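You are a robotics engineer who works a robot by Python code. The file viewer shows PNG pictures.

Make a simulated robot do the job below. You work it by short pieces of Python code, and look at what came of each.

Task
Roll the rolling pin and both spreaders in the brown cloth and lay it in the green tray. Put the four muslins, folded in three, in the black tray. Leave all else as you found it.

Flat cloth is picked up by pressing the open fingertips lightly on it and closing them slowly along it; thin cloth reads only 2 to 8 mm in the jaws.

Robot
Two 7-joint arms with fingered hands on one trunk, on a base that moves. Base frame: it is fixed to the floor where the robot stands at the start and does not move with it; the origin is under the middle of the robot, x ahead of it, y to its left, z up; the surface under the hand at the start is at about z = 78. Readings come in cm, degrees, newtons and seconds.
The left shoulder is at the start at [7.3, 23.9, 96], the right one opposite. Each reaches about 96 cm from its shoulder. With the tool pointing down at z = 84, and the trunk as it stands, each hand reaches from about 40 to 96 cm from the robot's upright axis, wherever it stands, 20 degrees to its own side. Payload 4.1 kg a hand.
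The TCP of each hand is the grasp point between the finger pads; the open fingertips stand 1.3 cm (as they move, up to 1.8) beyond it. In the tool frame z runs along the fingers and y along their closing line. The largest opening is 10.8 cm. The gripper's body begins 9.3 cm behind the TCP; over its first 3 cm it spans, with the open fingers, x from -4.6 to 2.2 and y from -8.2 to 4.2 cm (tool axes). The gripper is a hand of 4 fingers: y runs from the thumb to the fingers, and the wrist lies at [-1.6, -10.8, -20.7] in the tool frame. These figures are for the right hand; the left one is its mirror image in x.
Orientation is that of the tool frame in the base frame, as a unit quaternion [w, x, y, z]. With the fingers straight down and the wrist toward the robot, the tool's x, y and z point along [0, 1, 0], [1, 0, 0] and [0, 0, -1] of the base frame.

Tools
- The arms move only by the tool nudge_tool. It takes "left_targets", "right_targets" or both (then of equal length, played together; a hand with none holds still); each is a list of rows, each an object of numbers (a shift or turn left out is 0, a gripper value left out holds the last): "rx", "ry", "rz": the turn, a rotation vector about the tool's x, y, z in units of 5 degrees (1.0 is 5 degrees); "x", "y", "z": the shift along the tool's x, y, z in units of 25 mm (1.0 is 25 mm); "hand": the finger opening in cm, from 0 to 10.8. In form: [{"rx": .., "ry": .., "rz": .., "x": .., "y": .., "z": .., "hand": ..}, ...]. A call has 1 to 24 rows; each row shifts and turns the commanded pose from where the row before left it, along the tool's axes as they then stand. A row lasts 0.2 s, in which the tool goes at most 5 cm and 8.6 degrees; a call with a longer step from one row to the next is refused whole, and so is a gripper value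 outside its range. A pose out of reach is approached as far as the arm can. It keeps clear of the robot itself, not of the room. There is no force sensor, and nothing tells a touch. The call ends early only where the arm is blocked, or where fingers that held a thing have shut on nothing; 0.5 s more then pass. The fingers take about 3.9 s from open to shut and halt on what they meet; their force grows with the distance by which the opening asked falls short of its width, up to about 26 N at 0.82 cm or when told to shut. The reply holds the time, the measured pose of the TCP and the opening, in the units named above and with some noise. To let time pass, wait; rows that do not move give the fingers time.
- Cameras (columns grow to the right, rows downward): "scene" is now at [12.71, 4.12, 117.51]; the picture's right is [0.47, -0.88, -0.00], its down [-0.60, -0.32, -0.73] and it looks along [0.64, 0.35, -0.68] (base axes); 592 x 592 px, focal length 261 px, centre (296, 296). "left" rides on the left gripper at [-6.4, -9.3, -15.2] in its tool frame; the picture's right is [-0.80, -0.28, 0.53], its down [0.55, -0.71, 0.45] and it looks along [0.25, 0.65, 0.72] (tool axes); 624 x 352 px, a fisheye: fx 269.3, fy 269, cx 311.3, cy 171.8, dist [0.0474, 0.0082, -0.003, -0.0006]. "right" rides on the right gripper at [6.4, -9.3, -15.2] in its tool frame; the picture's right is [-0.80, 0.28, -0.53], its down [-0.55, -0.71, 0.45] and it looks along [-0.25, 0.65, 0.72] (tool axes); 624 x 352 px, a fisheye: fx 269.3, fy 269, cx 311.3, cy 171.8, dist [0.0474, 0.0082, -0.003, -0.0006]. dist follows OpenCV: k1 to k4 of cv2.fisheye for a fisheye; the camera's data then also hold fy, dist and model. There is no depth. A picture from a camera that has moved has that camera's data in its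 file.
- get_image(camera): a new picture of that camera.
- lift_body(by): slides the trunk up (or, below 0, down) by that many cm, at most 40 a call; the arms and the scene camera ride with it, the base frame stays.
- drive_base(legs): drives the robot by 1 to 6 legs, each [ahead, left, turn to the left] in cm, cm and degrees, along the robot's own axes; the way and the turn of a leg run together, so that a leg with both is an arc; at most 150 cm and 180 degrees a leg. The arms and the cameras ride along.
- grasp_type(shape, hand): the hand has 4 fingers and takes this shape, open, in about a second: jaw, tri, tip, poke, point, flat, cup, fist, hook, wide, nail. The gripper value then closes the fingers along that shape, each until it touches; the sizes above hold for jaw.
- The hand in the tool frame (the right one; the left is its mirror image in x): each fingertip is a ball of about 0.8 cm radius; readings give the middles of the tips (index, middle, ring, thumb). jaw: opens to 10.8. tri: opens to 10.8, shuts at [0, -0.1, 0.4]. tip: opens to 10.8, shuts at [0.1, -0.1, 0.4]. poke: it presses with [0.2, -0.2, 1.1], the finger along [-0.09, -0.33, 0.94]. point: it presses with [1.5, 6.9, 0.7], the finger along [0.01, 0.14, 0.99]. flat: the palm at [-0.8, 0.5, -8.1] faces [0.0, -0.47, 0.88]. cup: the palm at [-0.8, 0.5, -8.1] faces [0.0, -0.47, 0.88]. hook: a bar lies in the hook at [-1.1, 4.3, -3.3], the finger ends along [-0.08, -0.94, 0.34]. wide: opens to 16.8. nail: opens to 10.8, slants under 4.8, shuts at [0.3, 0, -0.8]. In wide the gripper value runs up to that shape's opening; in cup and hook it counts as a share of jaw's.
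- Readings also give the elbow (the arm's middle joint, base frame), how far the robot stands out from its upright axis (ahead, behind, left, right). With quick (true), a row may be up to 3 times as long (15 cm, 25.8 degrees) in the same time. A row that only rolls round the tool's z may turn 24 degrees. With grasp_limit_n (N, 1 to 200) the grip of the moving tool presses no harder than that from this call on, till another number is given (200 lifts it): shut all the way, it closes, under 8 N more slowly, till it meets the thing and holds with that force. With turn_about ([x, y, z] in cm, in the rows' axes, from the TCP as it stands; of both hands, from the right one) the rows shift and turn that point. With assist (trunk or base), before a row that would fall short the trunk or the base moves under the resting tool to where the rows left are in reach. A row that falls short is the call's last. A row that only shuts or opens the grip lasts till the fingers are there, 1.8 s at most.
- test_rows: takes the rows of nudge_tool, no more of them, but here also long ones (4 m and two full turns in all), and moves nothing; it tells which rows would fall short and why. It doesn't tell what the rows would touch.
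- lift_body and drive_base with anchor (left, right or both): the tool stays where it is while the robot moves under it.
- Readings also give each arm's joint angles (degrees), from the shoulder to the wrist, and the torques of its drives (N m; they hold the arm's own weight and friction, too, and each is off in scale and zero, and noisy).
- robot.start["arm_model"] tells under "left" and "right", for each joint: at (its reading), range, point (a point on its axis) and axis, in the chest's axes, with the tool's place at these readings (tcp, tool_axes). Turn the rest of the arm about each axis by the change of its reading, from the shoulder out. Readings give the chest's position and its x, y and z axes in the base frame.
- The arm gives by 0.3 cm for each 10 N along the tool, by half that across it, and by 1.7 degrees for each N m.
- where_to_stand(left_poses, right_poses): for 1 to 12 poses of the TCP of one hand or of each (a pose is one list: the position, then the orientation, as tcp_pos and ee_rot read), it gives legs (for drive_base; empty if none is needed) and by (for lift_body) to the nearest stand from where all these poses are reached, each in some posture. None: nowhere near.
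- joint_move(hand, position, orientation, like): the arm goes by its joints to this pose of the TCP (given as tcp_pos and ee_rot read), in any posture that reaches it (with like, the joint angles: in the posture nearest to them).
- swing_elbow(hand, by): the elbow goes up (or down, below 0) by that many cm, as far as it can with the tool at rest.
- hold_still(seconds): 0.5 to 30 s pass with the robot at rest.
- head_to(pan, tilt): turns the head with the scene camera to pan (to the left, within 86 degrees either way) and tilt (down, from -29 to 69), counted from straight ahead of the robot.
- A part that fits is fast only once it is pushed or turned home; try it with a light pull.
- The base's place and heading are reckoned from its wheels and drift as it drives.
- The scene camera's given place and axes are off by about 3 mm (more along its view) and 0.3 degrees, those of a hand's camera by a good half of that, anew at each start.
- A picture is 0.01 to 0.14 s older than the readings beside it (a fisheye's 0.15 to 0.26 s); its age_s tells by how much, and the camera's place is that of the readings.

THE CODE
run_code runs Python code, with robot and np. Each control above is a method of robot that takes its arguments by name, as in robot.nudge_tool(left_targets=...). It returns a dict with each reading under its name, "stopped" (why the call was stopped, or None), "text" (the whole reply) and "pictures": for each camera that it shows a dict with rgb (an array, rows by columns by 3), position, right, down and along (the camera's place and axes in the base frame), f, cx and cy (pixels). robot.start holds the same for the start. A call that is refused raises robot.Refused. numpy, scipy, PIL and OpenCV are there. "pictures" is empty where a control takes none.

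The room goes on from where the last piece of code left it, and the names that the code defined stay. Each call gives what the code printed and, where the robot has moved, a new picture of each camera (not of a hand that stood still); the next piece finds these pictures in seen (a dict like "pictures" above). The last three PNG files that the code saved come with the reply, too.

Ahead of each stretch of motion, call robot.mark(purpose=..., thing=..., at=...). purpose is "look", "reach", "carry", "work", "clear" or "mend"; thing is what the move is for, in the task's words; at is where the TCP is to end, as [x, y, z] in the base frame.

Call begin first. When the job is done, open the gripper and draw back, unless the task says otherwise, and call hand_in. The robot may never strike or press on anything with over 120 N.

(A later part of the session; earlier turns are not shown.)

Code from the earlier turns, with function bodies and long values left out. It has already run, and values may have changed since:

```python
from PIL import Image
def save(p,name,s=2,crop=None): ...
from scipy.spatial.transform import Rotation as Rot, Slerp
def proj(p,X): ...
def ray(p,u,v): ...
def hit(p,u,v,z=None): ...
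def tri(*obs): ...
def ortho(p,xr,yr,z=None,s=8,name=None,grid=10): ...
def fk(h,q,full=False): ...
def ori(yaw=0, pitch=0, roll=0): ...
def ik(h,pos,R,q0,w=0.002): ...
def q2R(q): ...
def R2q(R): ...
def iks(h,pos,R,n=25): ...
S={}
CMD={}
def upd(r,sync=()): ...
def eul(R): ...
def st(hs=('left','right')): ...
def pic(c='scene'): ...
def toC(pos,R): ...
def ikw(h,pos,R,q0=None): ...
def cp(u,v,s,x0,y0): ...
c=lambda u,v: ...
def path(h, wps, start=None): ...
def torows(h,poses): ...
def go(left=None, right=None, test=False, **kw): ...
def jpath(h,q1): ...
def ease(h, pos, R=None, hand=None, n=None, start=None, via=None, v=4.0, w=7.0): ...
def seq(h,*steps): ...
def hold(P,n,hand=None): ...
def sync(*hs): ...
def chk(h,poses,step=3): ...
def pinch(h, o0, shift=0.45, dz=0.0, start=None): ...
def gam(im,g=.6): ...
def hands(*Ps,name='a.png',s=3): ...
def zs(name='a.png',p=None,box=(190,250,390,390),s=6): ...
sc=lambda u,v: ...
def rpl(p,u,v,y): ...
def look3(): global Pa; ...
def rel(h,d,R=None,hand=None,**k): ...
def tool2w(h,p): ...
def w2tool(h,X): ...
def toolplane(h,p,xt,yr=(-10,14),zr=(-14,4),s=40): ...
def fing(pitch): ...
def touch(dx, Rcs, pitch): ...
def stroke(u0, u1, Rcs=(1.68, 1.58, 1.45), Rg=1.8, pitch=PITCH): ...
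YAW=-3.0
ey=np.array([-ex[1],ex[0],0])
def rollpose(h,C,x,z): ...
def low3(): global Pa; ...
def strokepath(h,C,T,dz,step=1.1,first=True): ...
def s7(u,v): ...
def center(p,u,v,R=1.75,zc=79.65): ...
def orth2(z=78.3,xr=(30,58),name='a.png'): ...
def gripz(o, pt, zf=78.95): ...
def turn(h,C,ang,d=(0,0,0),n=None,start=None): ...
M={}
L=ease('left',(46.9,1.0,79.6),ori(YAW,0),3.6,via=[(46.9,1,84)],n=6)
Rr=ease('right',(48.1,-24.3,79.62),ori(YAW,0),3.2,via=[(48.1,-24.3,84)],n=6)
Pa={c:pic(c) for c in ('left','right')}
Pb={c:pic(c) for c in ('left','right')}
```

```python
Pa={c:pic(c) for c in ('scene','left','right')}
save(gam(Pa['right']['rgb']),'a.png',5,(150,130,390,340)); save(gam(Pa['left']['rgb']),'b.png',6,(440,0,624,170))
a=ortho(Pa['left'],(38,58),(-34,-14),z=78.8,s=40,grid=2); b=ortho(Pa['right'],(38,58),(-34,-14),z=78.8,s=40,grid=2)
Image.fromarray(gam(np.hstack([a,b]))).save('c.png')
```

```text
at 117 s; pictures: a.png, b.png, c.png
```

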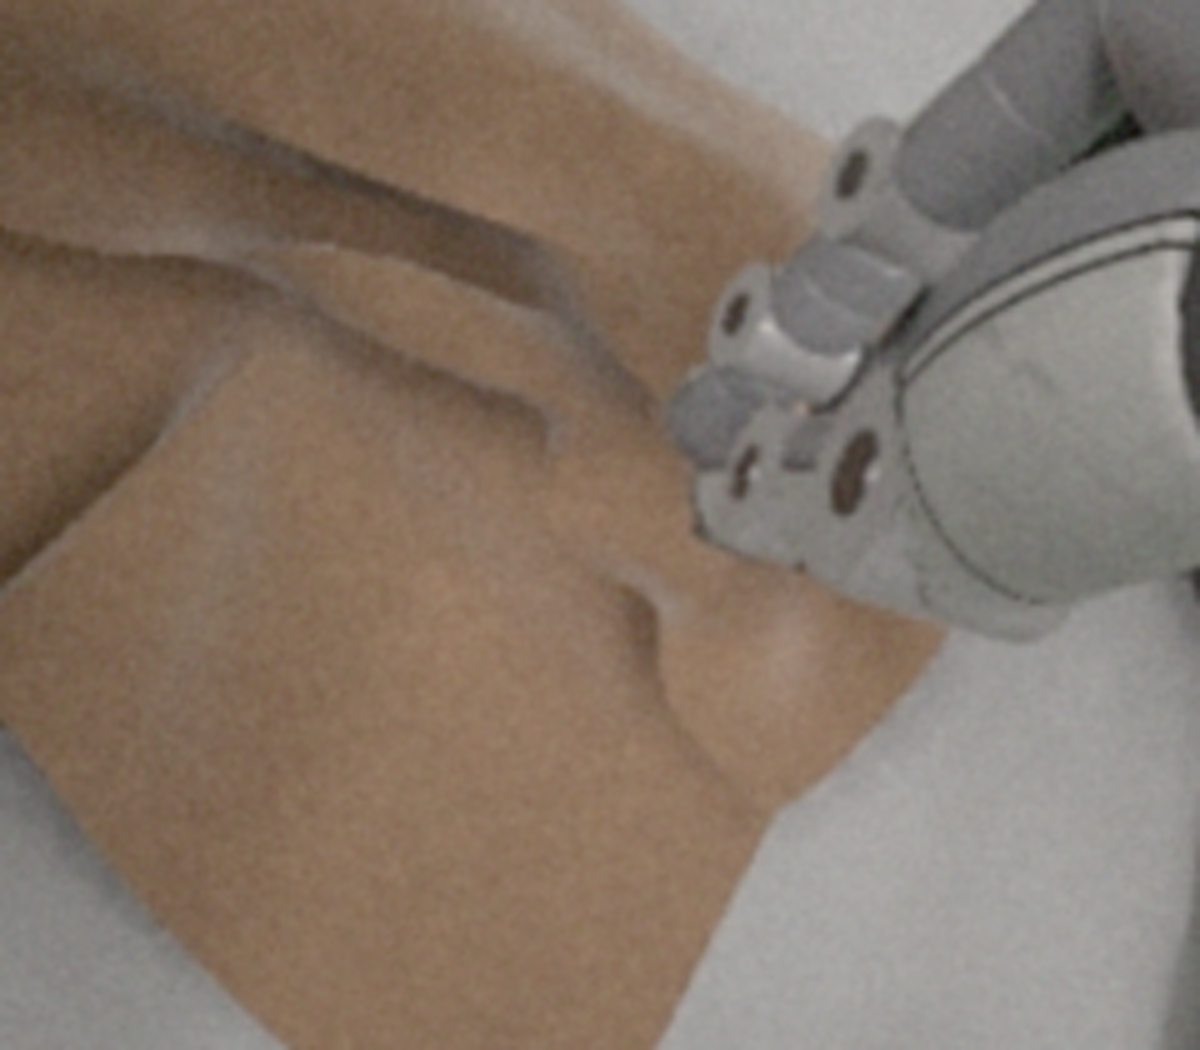

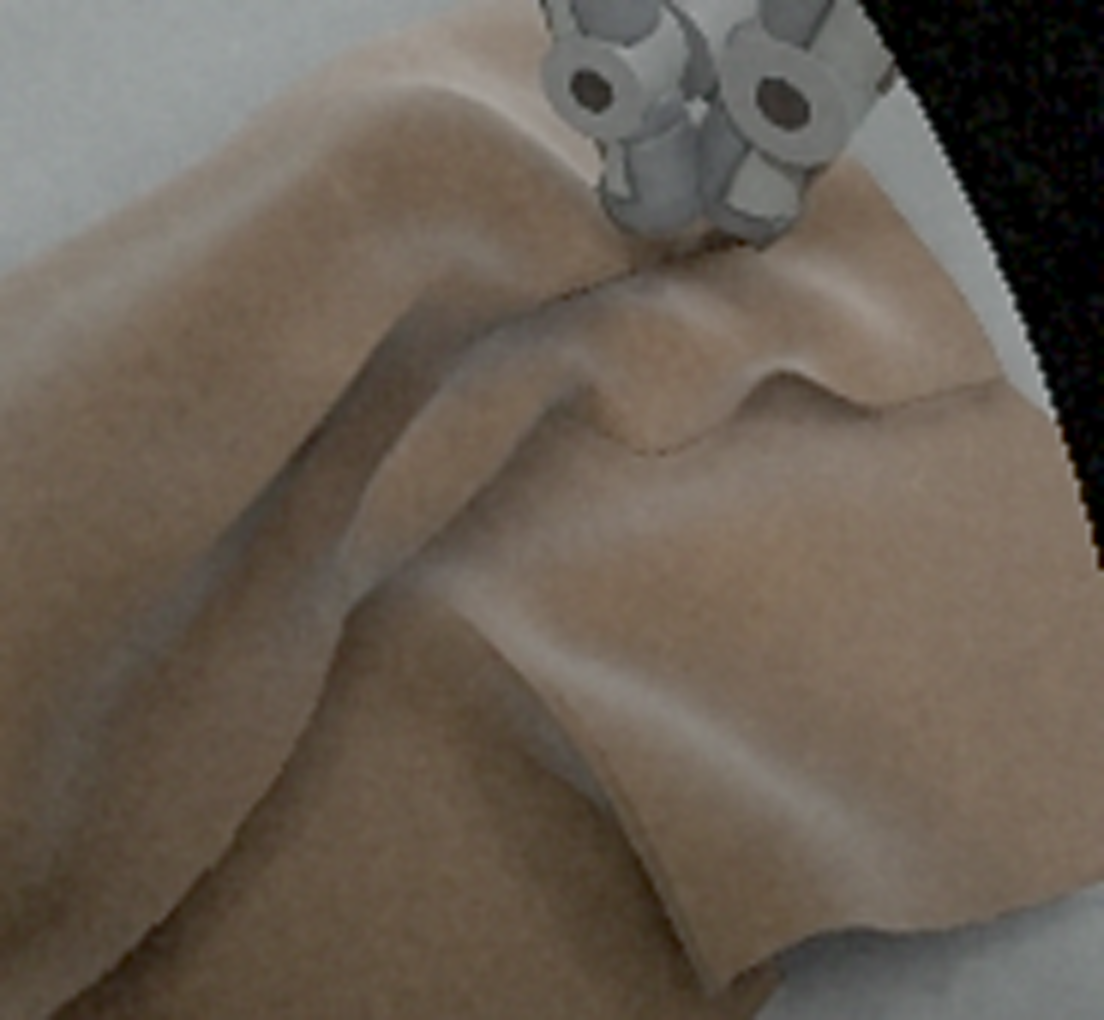

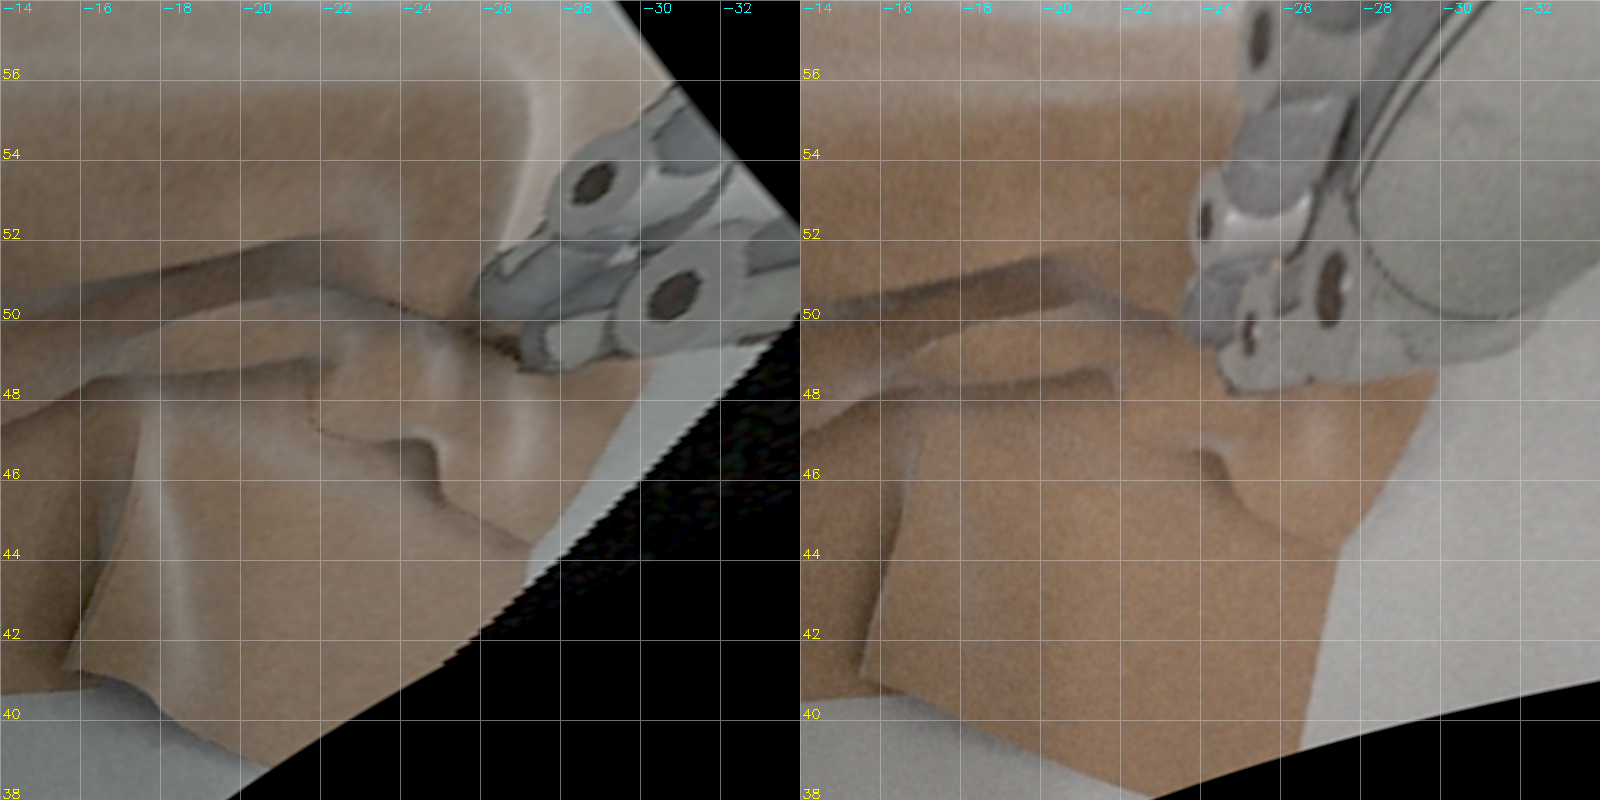

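```python
print(tri((Pa['right'],*cp(400,262,5,150,130)),(Pa['left'],*cp(440,385,6,440,0))))
robot.mark(purpose='mend',thing='edge of the brown cloth',at=[49.1,-19.7,79.6])
Rr=ease('right',(49.0,-19.7,79.55),ori(YAW+8,0),2.8,via=[(49,-19.7,83.5)],n=6)
Rr+=pinch('right',2.8,.1,start=Rr[-1][:2])
go(right=Rr); st(['right'])
go(right=ease('right',CMD['right'][0]+[0,-1,3.5],ori(YAW,0),n=4),left=ease('left',CMD['left'][0]+[.8,0,1],n=4)); st()
```

```text
(array([ 48.26, -18.26,  81.79]), [0.18, 0.18])
t 122.0 base [-11.29, -11.86, -3.1] chest [-10.67, -11.85, 121.99]
right [48.76, -19.75, 79.56] [ 4.9  0.1 -0.1] open 0.0 err [ 0.04 -0.03  0.01] q [48.0, 35.0, -76.0, 108.0, 17.0, -75.0, 81.0] elb [23.7, -53.21, 102.0]
t 123.4 base [-11.3, -11.86, -3.1] chest [-10.66, -11.85, 121.99]
left [47.65, 0.97, 83.55] [-3.2  0.2  0. ] open 0.0 err [ 0.01 -0.05 -0.05] q [18.0, 19.0, -31.0, 118.0, 3.0, -92.0, 40.0] elb [12.8, 20.7, 87.9]
right [48.67, -20.78, 83.14] [-2.8  0.1  0.2] open 0.0 err [-0.05 -0.06  0.09] q [49.0, 35.0, -72.0, 113.0, 19.0, -85.0, 85.0] elb [24.1, -53.2, 102.6]
at 123 s; pictures: scene, right, left
```

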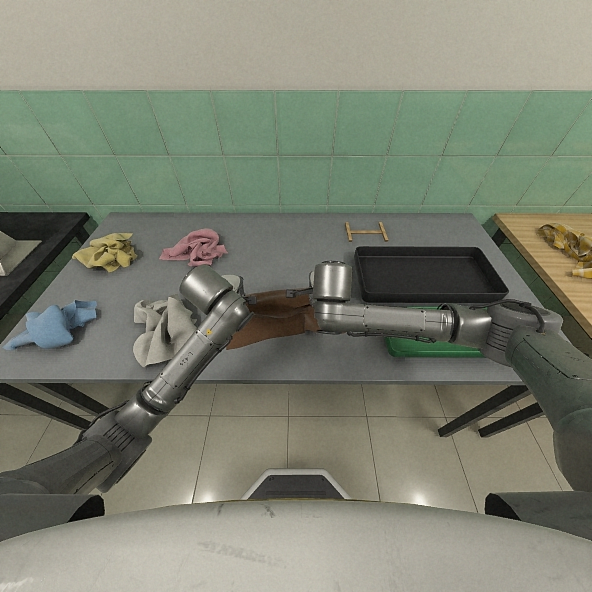

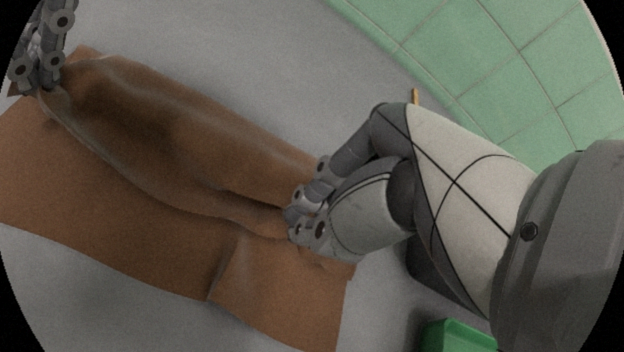

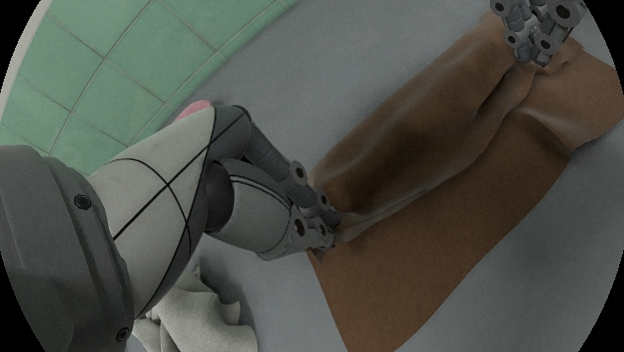

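```python
Pa={c:pic(c) for c in ('scene','left','right')}
save(gam(Pa['right']['rgb']),'a.png',5,(150,130,390,340)); save(gam(Pa['left']['rgb']),'b.png',6,(440,0,624,170)); print(S['right_fingertips'],S['left_fingertips'])
```

```text
[[0.81, 0.54, 0.49], [-1.09, 0.43, 0.41], [-2.7, 0.55, 0.06], [0.26, -0.47, 0.27]] [[-0.96, 0.4, 0.52], [1.09, 0.22, 0.45], [2.74, 0.08, 0.04], [-0.04, -0.91, 0.45]]
at 123 s; pictures: a.png, b.png
```

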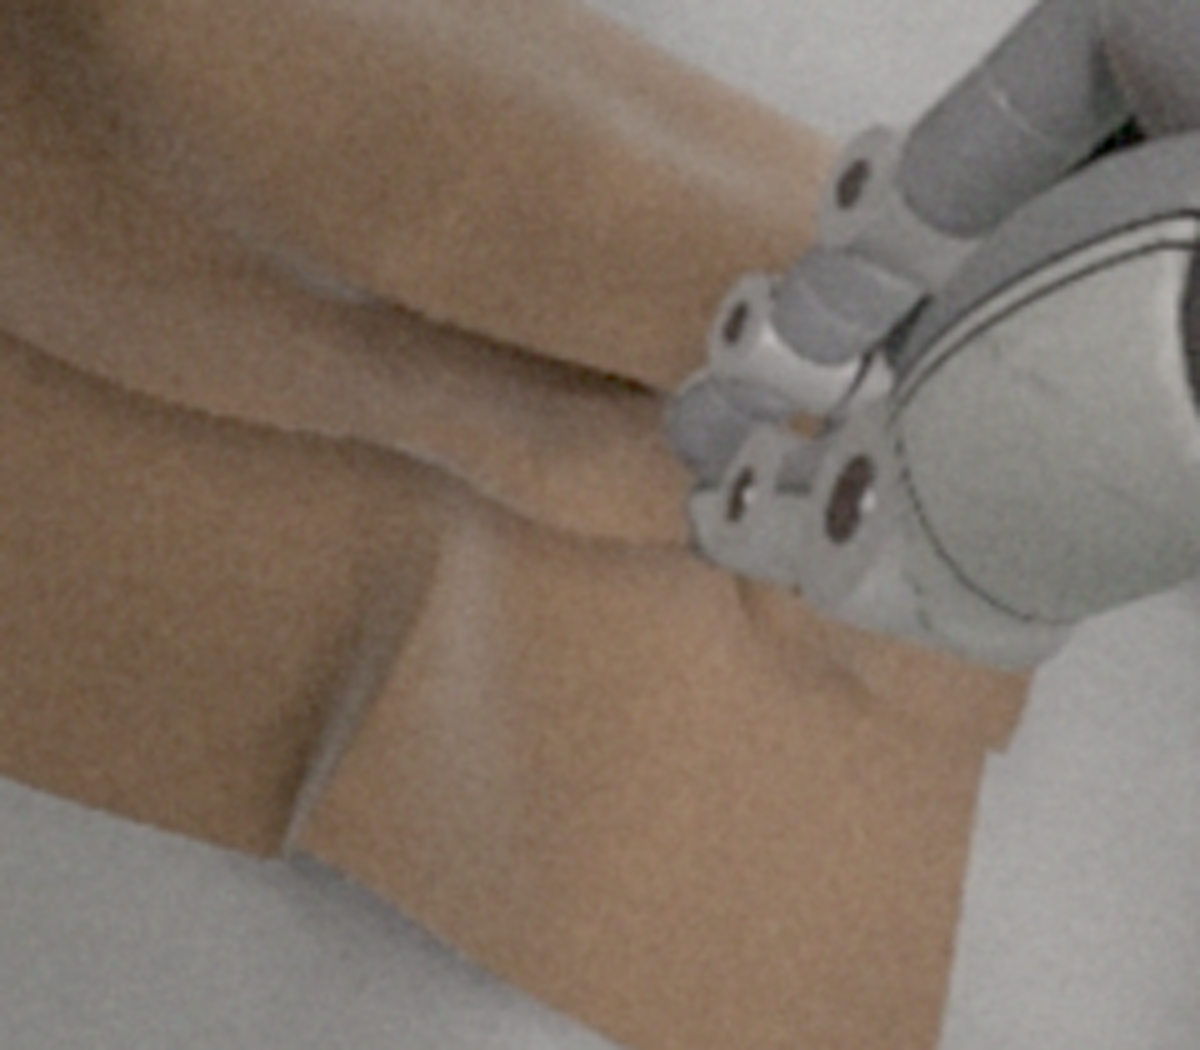

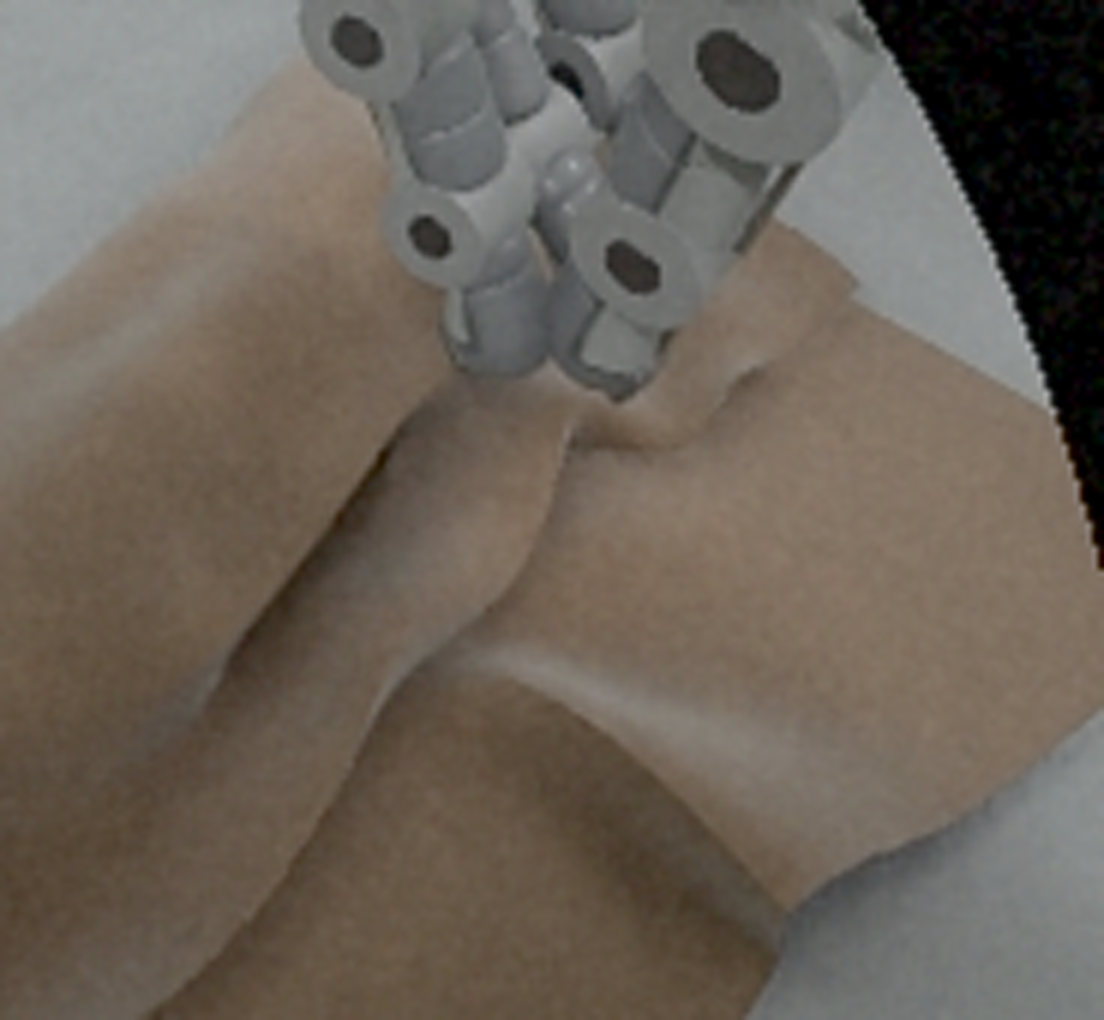

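```python
robot.mark(purpose='mend',thing='edge of the brown cloth',at=[52,-0.5,92])
go(left=ease('left',(51.5,0,92),n=7),right=ease('right',(45,-20.5,85),ori(YAW,20),5.0,n=7)); st()
Pa={c:pic(c) for c in ('scene','left','right')}
zs(p=Pa['scene']); save(gam(Pa['right']['rgb']),'b.png',3.2,(0,0,374,352)); save(gam(Pa['left']['rgb']),'c.png',3.2,(250,0,624,352))
```

```text
t 125.3 base [-11.3, -11.86, -3.1] chest [-10.67, -11.87, 121.94]
left [51.5, -0.06, 91.95] [-3.2  0.2  0. ] open 0.0 err [ 0.   -0.06 -0.05] q [30.0, 18.0, -27.0, 117.0, 9.0, -102.0, 40.0] elb [20.0, 18.9, 91.5]
right [44.95, -20.63, 84.98] [-2.8 20.2  0.2] open 4.96 err [-0.05 -0.13 -0.02] q [42.0, 36.0, -81.0, 120.0, -11.0, -89.0, 94.0] elb [20.7, -54.4, 99.5]
at 125 s; pictures: scene, right, left, a.png, b.png, c.png
```

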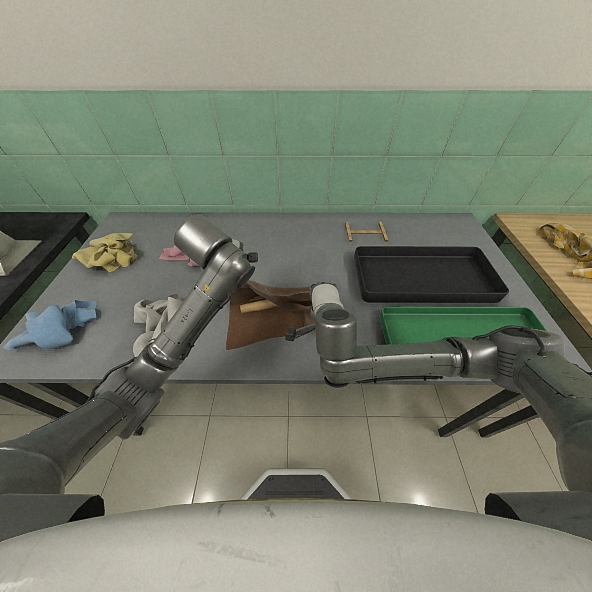

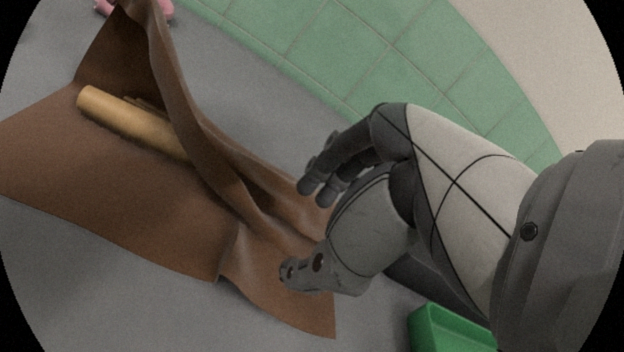

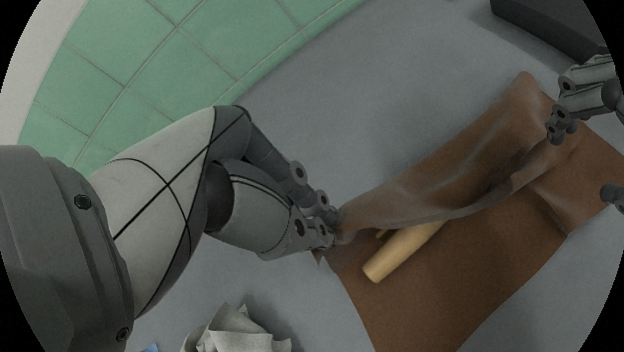

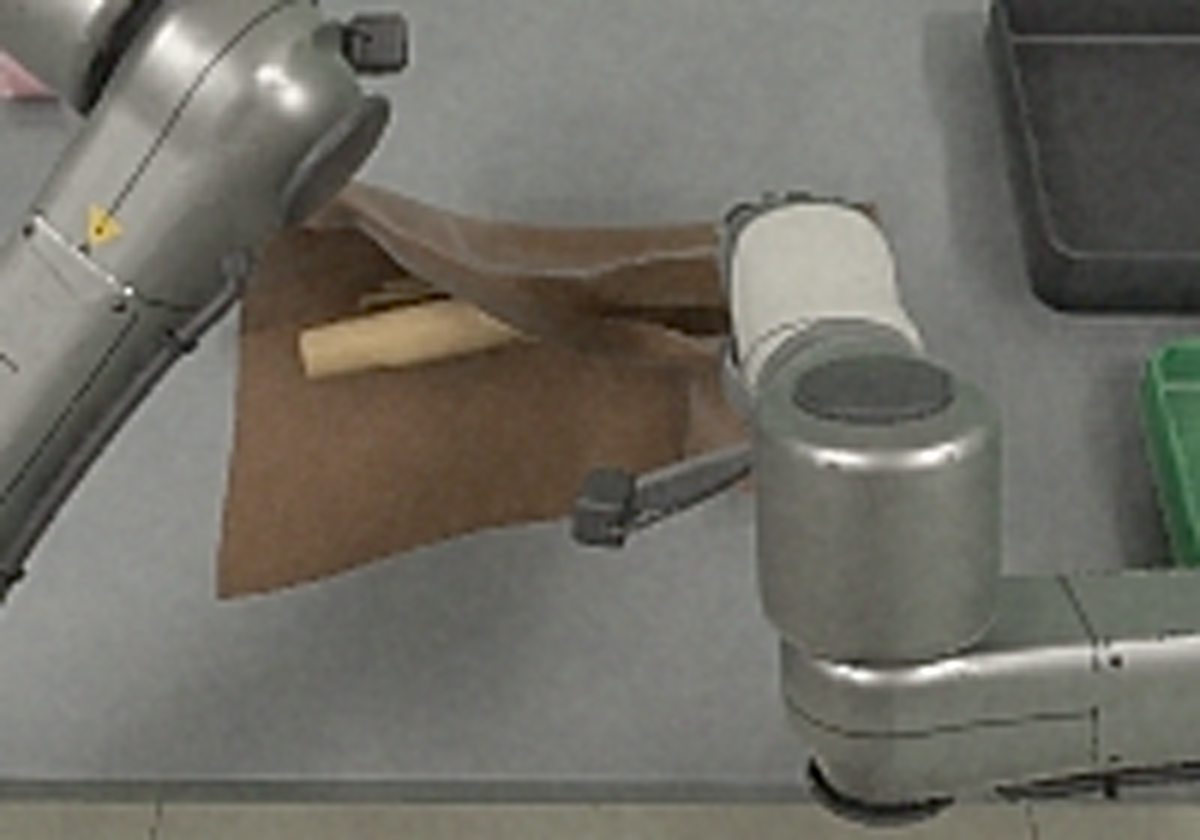

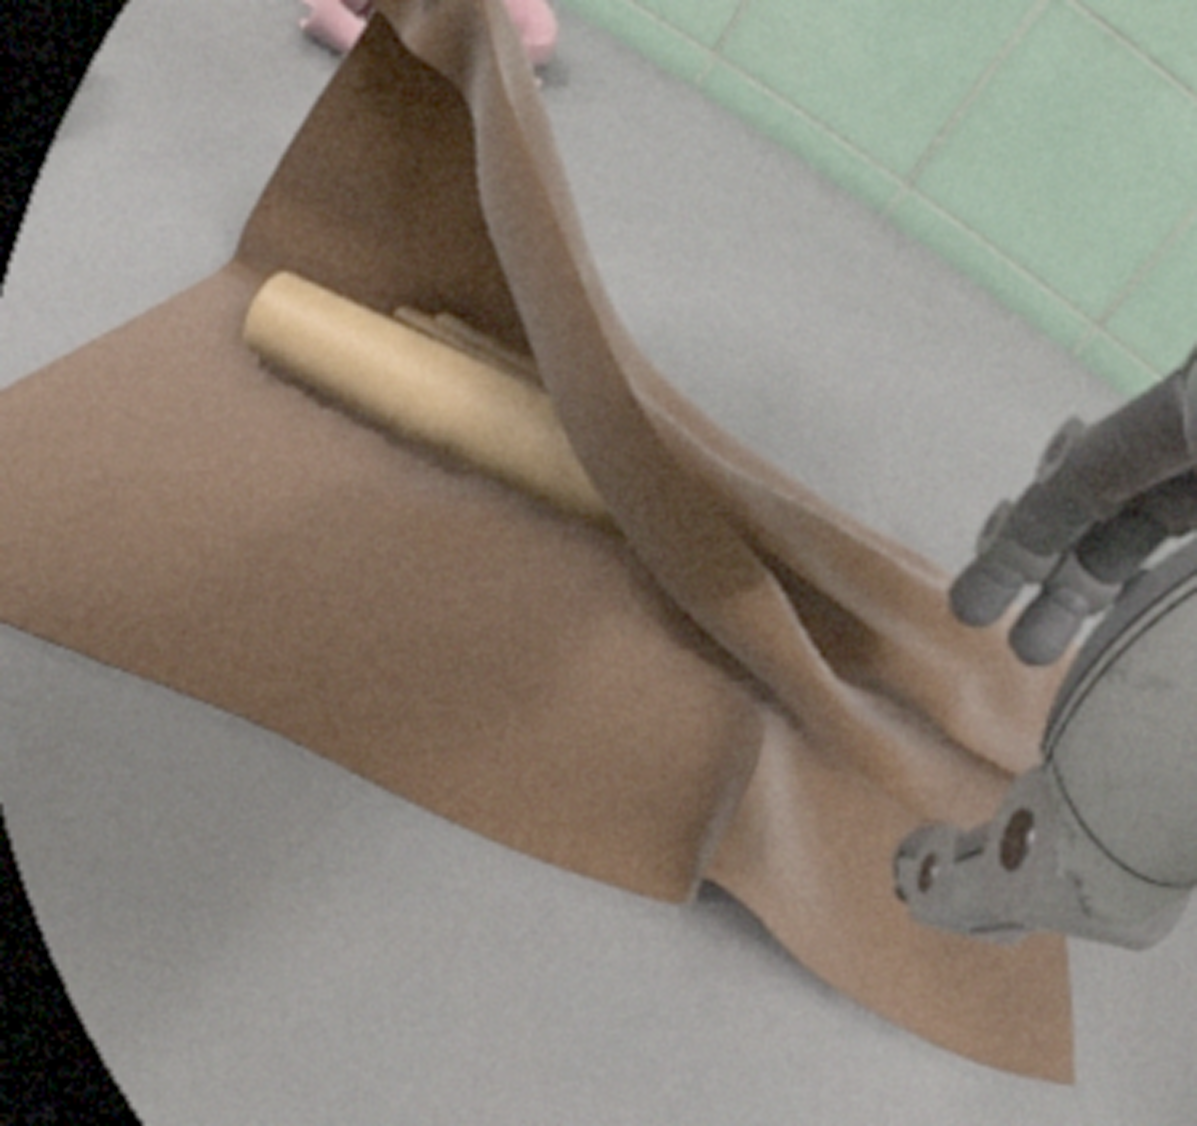

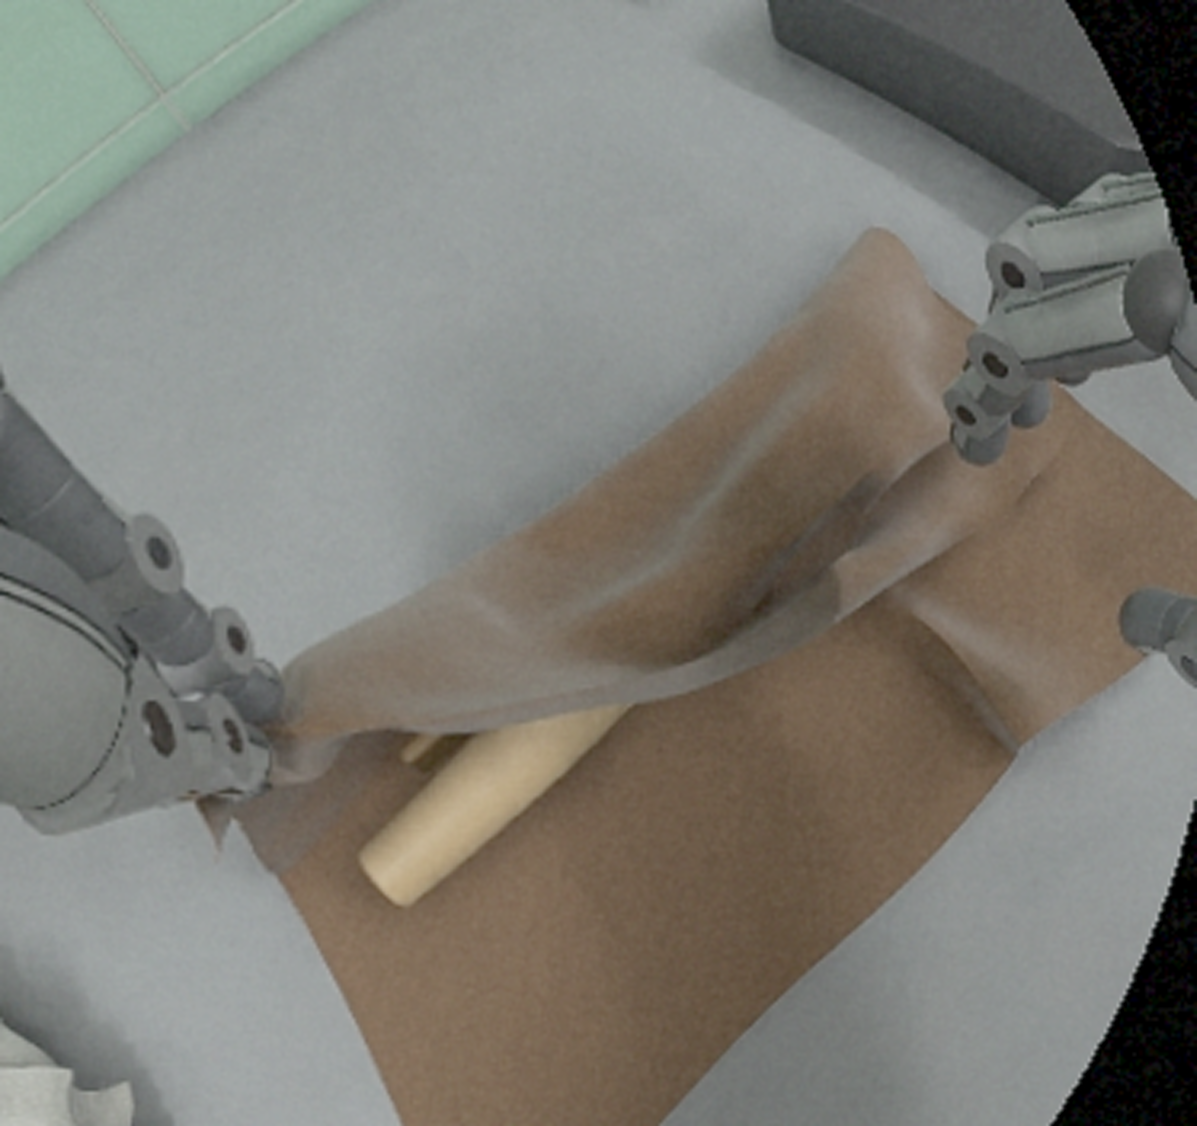

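```python
Lc=lambda u,v:cp(u,v,3.2,250,0); Rc_=lambda u,v:cp(u,v,3.2,0,0)
print(tri((Pa['right'],*Rc_(765,572)),(Pa['left'],*Lc(835,570))))
print(tri((Pa['right'],*Rc_(690,615)),(Pa['left'],*Lc(838,618))))
print('pin L',tri((Pa['right'],*Rc_(262,308)),(Pa['left'],*Lc(383,880)),(Pa['scene'],*sc(303,355))))
print('stick L',tri((Pa['right'],*Rc_(400,312)),(Pa['left'],*Lc(408,756))))
for z in (79.5,80.5,81.5): print(z,hit(Pa['right'],*Rc_(835,685),z).round(1),hit(Pa['left'],*Lc(880,520),z).round(1),hit(Pa['left'],*Lc(930,455),z).round(1))
```

```text
(array([ 49.39, -15.44,  82.16]), [0.11, 0.11])
(array([ 48.45, -14.66,  80.61]), [0.49, 0.49])
pin L (array([50.55,  1.82, 79.15]), [0.09, 0.29, 0.22])
stick L (array([53.71, -1.28, 79.66]), [0.13, 0.13])
79.5 [ 49.8 -18.9  79.5] [ 50.5 -19.   79.5] [ 51.1 -22.1  79.5]
80.5 [ 48.7 -18.6  80.5] [ 50.2 -18.5  80.5] [ 50.8 -21.5  80.5]
81.5 [ 47.6 -18.3  81.5] [ 49.9 -18.   81.5] [ 50.4 -20.9  81.5]
at 125 s; pictures: none, as the robot has not moved
```

```python
robot.mark(purpose='mend',thing='edge of the brown cloth',at=[49.1,-15.6,80.8])
Rr=ease('right',(49.1,-15.5,81.1),ori(YAW+3,8),3.2,via=[(49.1,-15.5,86)],n=7)
Rr+=pinch('right',3.2,.05,-.6,start=Rr[-1][:2])
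go(right=Rr); st(['right']); print(S['right_fingertips'])
go(right=ease('right',(52,-17.3,88),ori(YAW,0),n=6),left=ease('left',(55,0,91),n=6)); st(); print(S['right_fingertips'])
```

```text
t 130.1 base [-11.3, -11.86, -3.1] chest [-10.63, -11.84, 121.9]
right [48.91, -15.57, 80.55] [-0.1  7.9  0. ] open 0.36 err [-0.03 -0.07  0.05] q [48.0, 29.0, -78.0, 107.0, 6.0, -82.0, 89.0] elb [24.2, -49.3, 99.9]
[[1.09, 1.03, 0.39], [-1.05, 0.82, 0.23], [-2.67, 0.56, 0.02], [0.26, 0.02, -0.04]]
t 131.8 base [-11.3, -11.86, -3.1] chest [-10.6, -11.85, 121.98]
left [54.97, -0.09, 90.94] [-3.2  0.2  0. ] open 0.0 err [-0.03 -0.09 -0.06] q [32.0, 18.0, -26.0, 110.0, 10.0, -98.0, 39.0] elb [21.3, 18.5, 92.4]
right [51.91, -17.44, 88.04] [-2.9  0.1 -0.1] open 0.02 err [-0.09 -0.14  0.04] q [55.0, 31.0, -69.0, 109.0, 25.0, -89.0, 83.0] elb [27.4, -49.6, 104.9]
[[1.22, 0.77, 0.35], [-1.13, 0.8, 0.41], [-2.77, 0.29, -0.01], [0.3, 0.06, 0.0]]
at 132 s; pictures: scene, right, left
```

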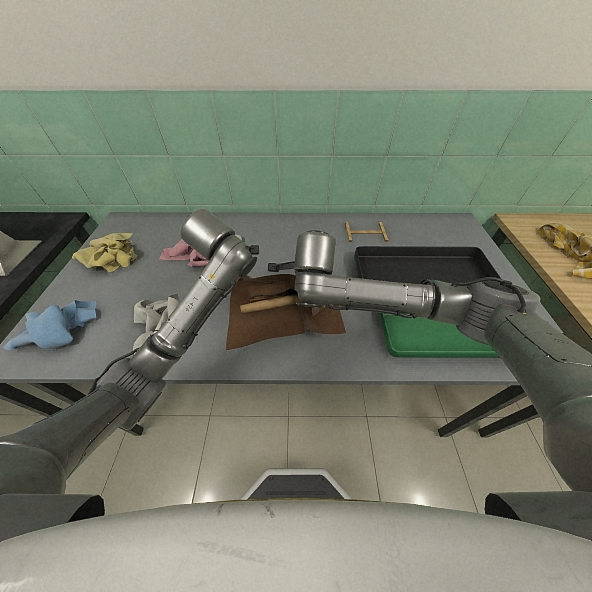

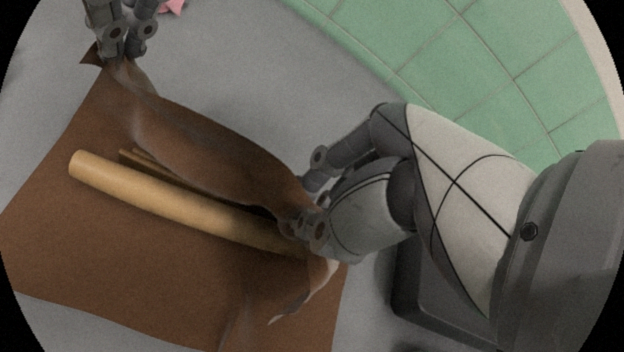

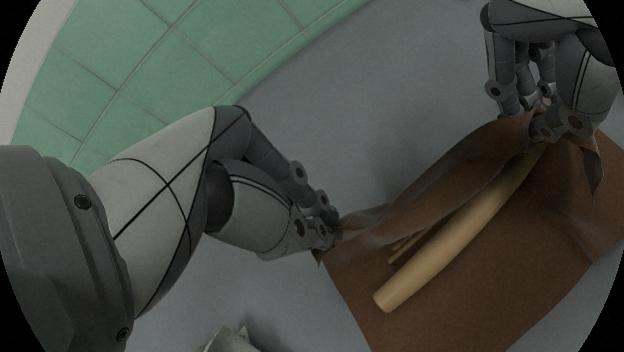

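```python
robot.mark(purpose='mend',thing='square the rolling pin on the brown cloth',at=[53,-20,96])
go(right=ease('right',(53,-21,95.5),n=6),left=ease('left',(53,0,93),n=6)); st()
Pa={c:pic(c) for c in ('scene','left','right')}
zs(p=Pa['scene']); orth2(79.5,(34,62),'b.png')
```

```text
t 133.7 base [-11.3, -11.86, -3.1] chest [-10.59, -11.85, 121.92]
left [53.0, -0.08, 92.98] [-3.1  0.1 -0.1] open 0.0 err [ 0.   -0.08 -0.02] q [32.0, 18.0, -26.0, 115.0, 10.0, -103.0, 39.0] elb [21.3, 18.5, 92.3]
right [52.96, -21.06, 95.51] [-2.8  0.2 -0.2] open 0.0 err [-0.04 -0.06  0.01] q [59.0, 37.0, -63.0, 115.0, 33.0, -92.0, 80.0] elb [28.2, -52.6, 109.1]
at 134 s; pictures: scene, right, left, a.png, b.png
```

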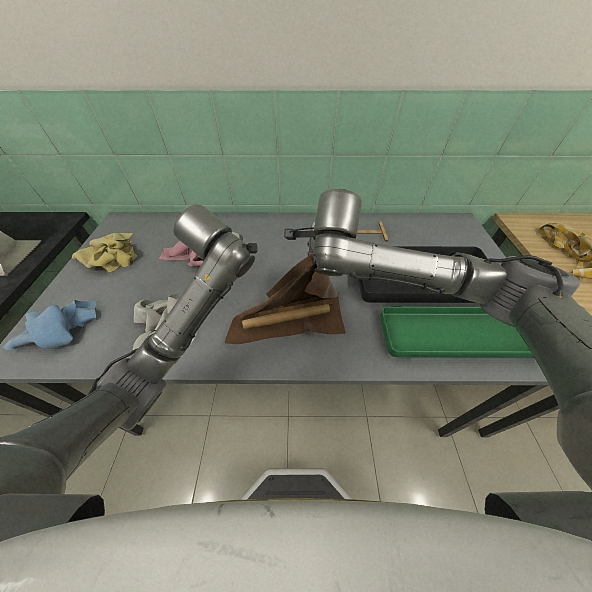

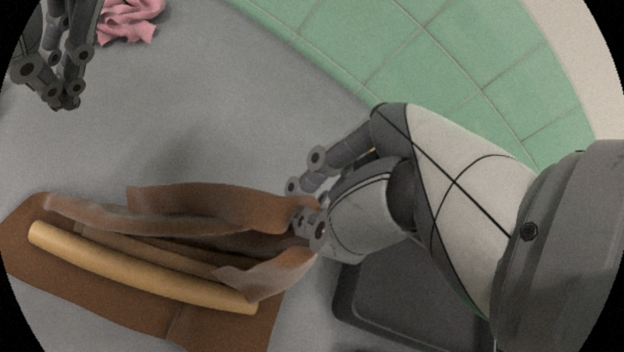

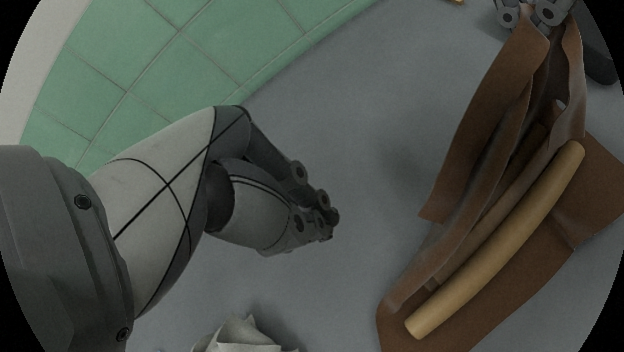

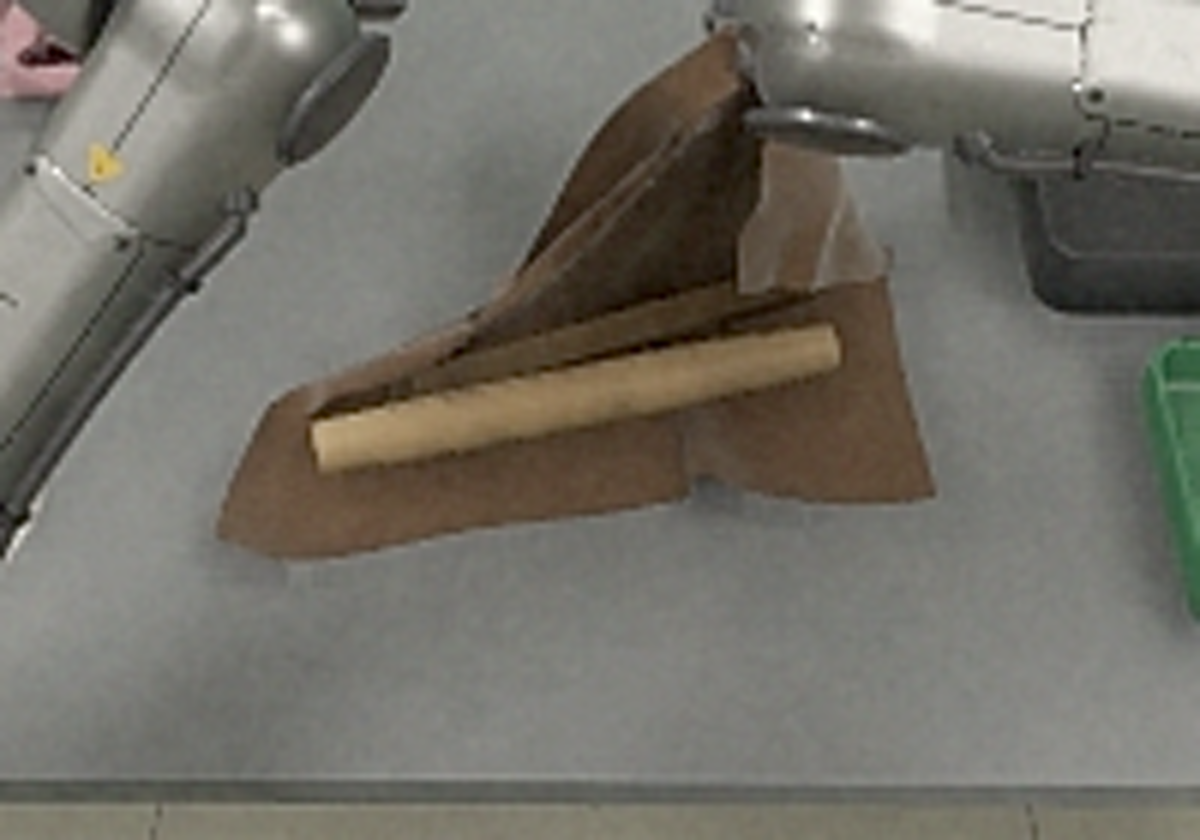

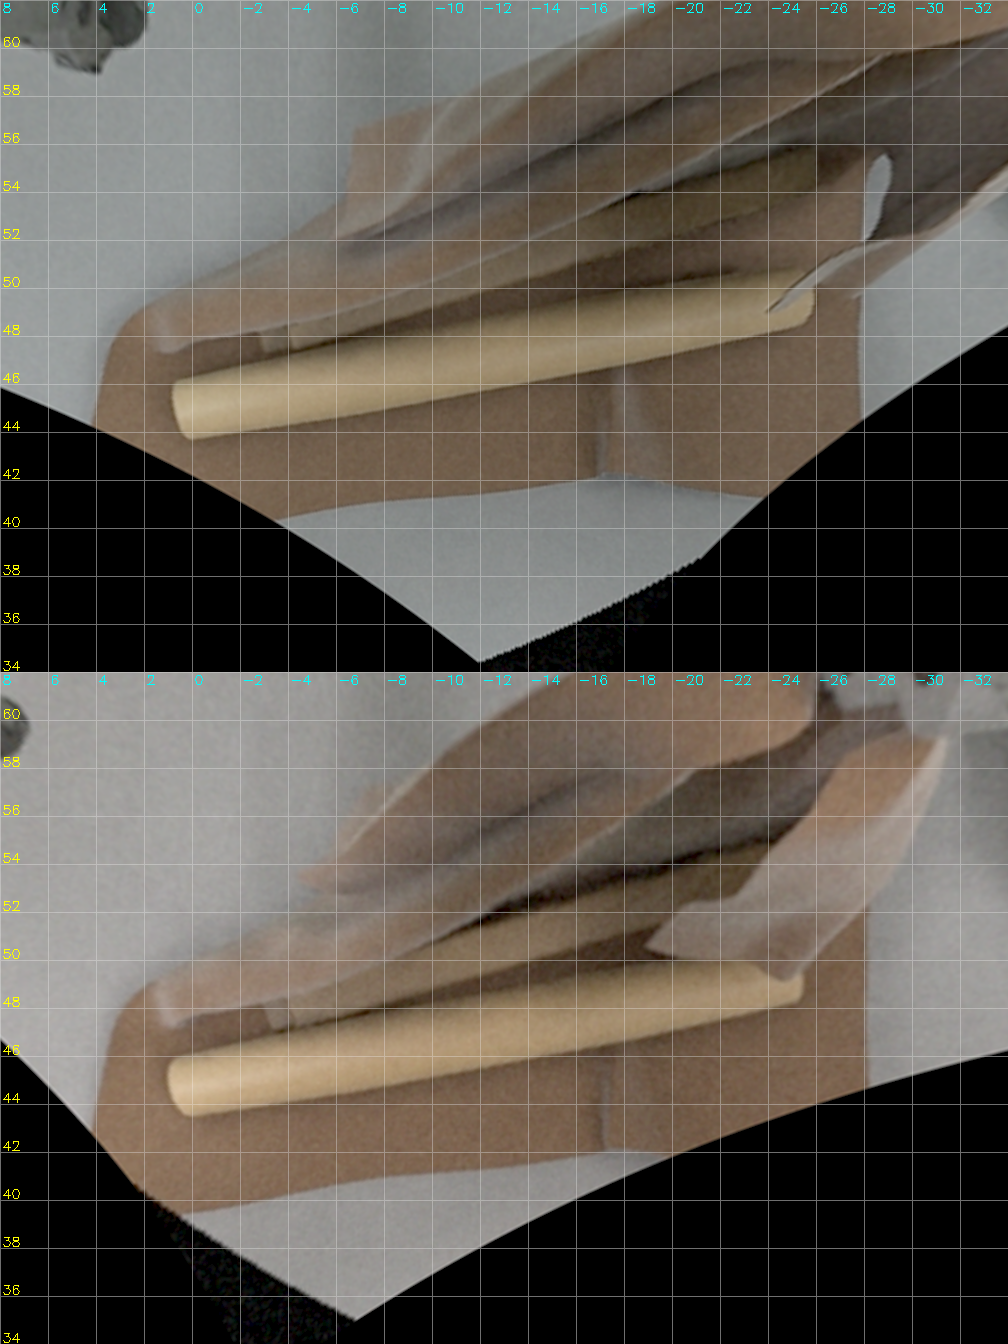

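```python
robot.mark(purpose='mend',thing='lay the brown cloth open',at=[71,-13.5,80.5])
Rr=ease('right',(71,-13.5,80.6),ori(3,18),via=[(65,-16,93)],n=14); chk('right',Rr,5)
go(right=Rr,left=ease('left',(56,8,92),ori(5,5),4.0,n=14)); st()
Pa={c:pic(c) for c in ('scene','left','right')}
zs(p=Pa['scene'],box=(190,230,390,370))
a=ortho(Pa['left'],(36,78),(-34,12),z=78.5,s=22,grid=2); Image.fromarray(gam(a)).save('b.png')
```

```text
right [ 59. -18.  93.] [61.0, 32.0, -66.0, 101.0, 27.0, -82.0, 77.0] 0.0 [ 30. -49. 108.]
right [ 66. -15.  88.] [61.0, 23.0, -71.0, 80.0, 18.0, -65.0, 77.0] 0.0 [ 30. -44. 106.]
right [ 71. -14.  81.] [59.0, 14.0, -75.0, 57.0, 6.0, -47.0, 83.0] 0.0 [ 30. -38. 103.]
t 138.4 base [-11.3, -11.86, -3.1] chest [-10.56, -11.78, 122.02]
left [56.0, 7.92, 91.91] [4.9 4.8 0.2] open 3.93 err [ 0.   -0.08 -0.09] q [28.0, 23.0, -22.0, 113.0, 7.0, -95.0, 40.0] elb [19.3, 22.6, 92.2]
right [71.0, -13.55, 80.69] [ 3.1 17.9 -0.3] open 0.0 err [ 0.   -0.05  0.09] q [58.0, 14.0, -74.0, 58.0, 5.0, -48.0, 81.0] elb [29.3, -38.4, 103.1]
at 138 s; pictures: scene, right, left, a.png, b.png
```

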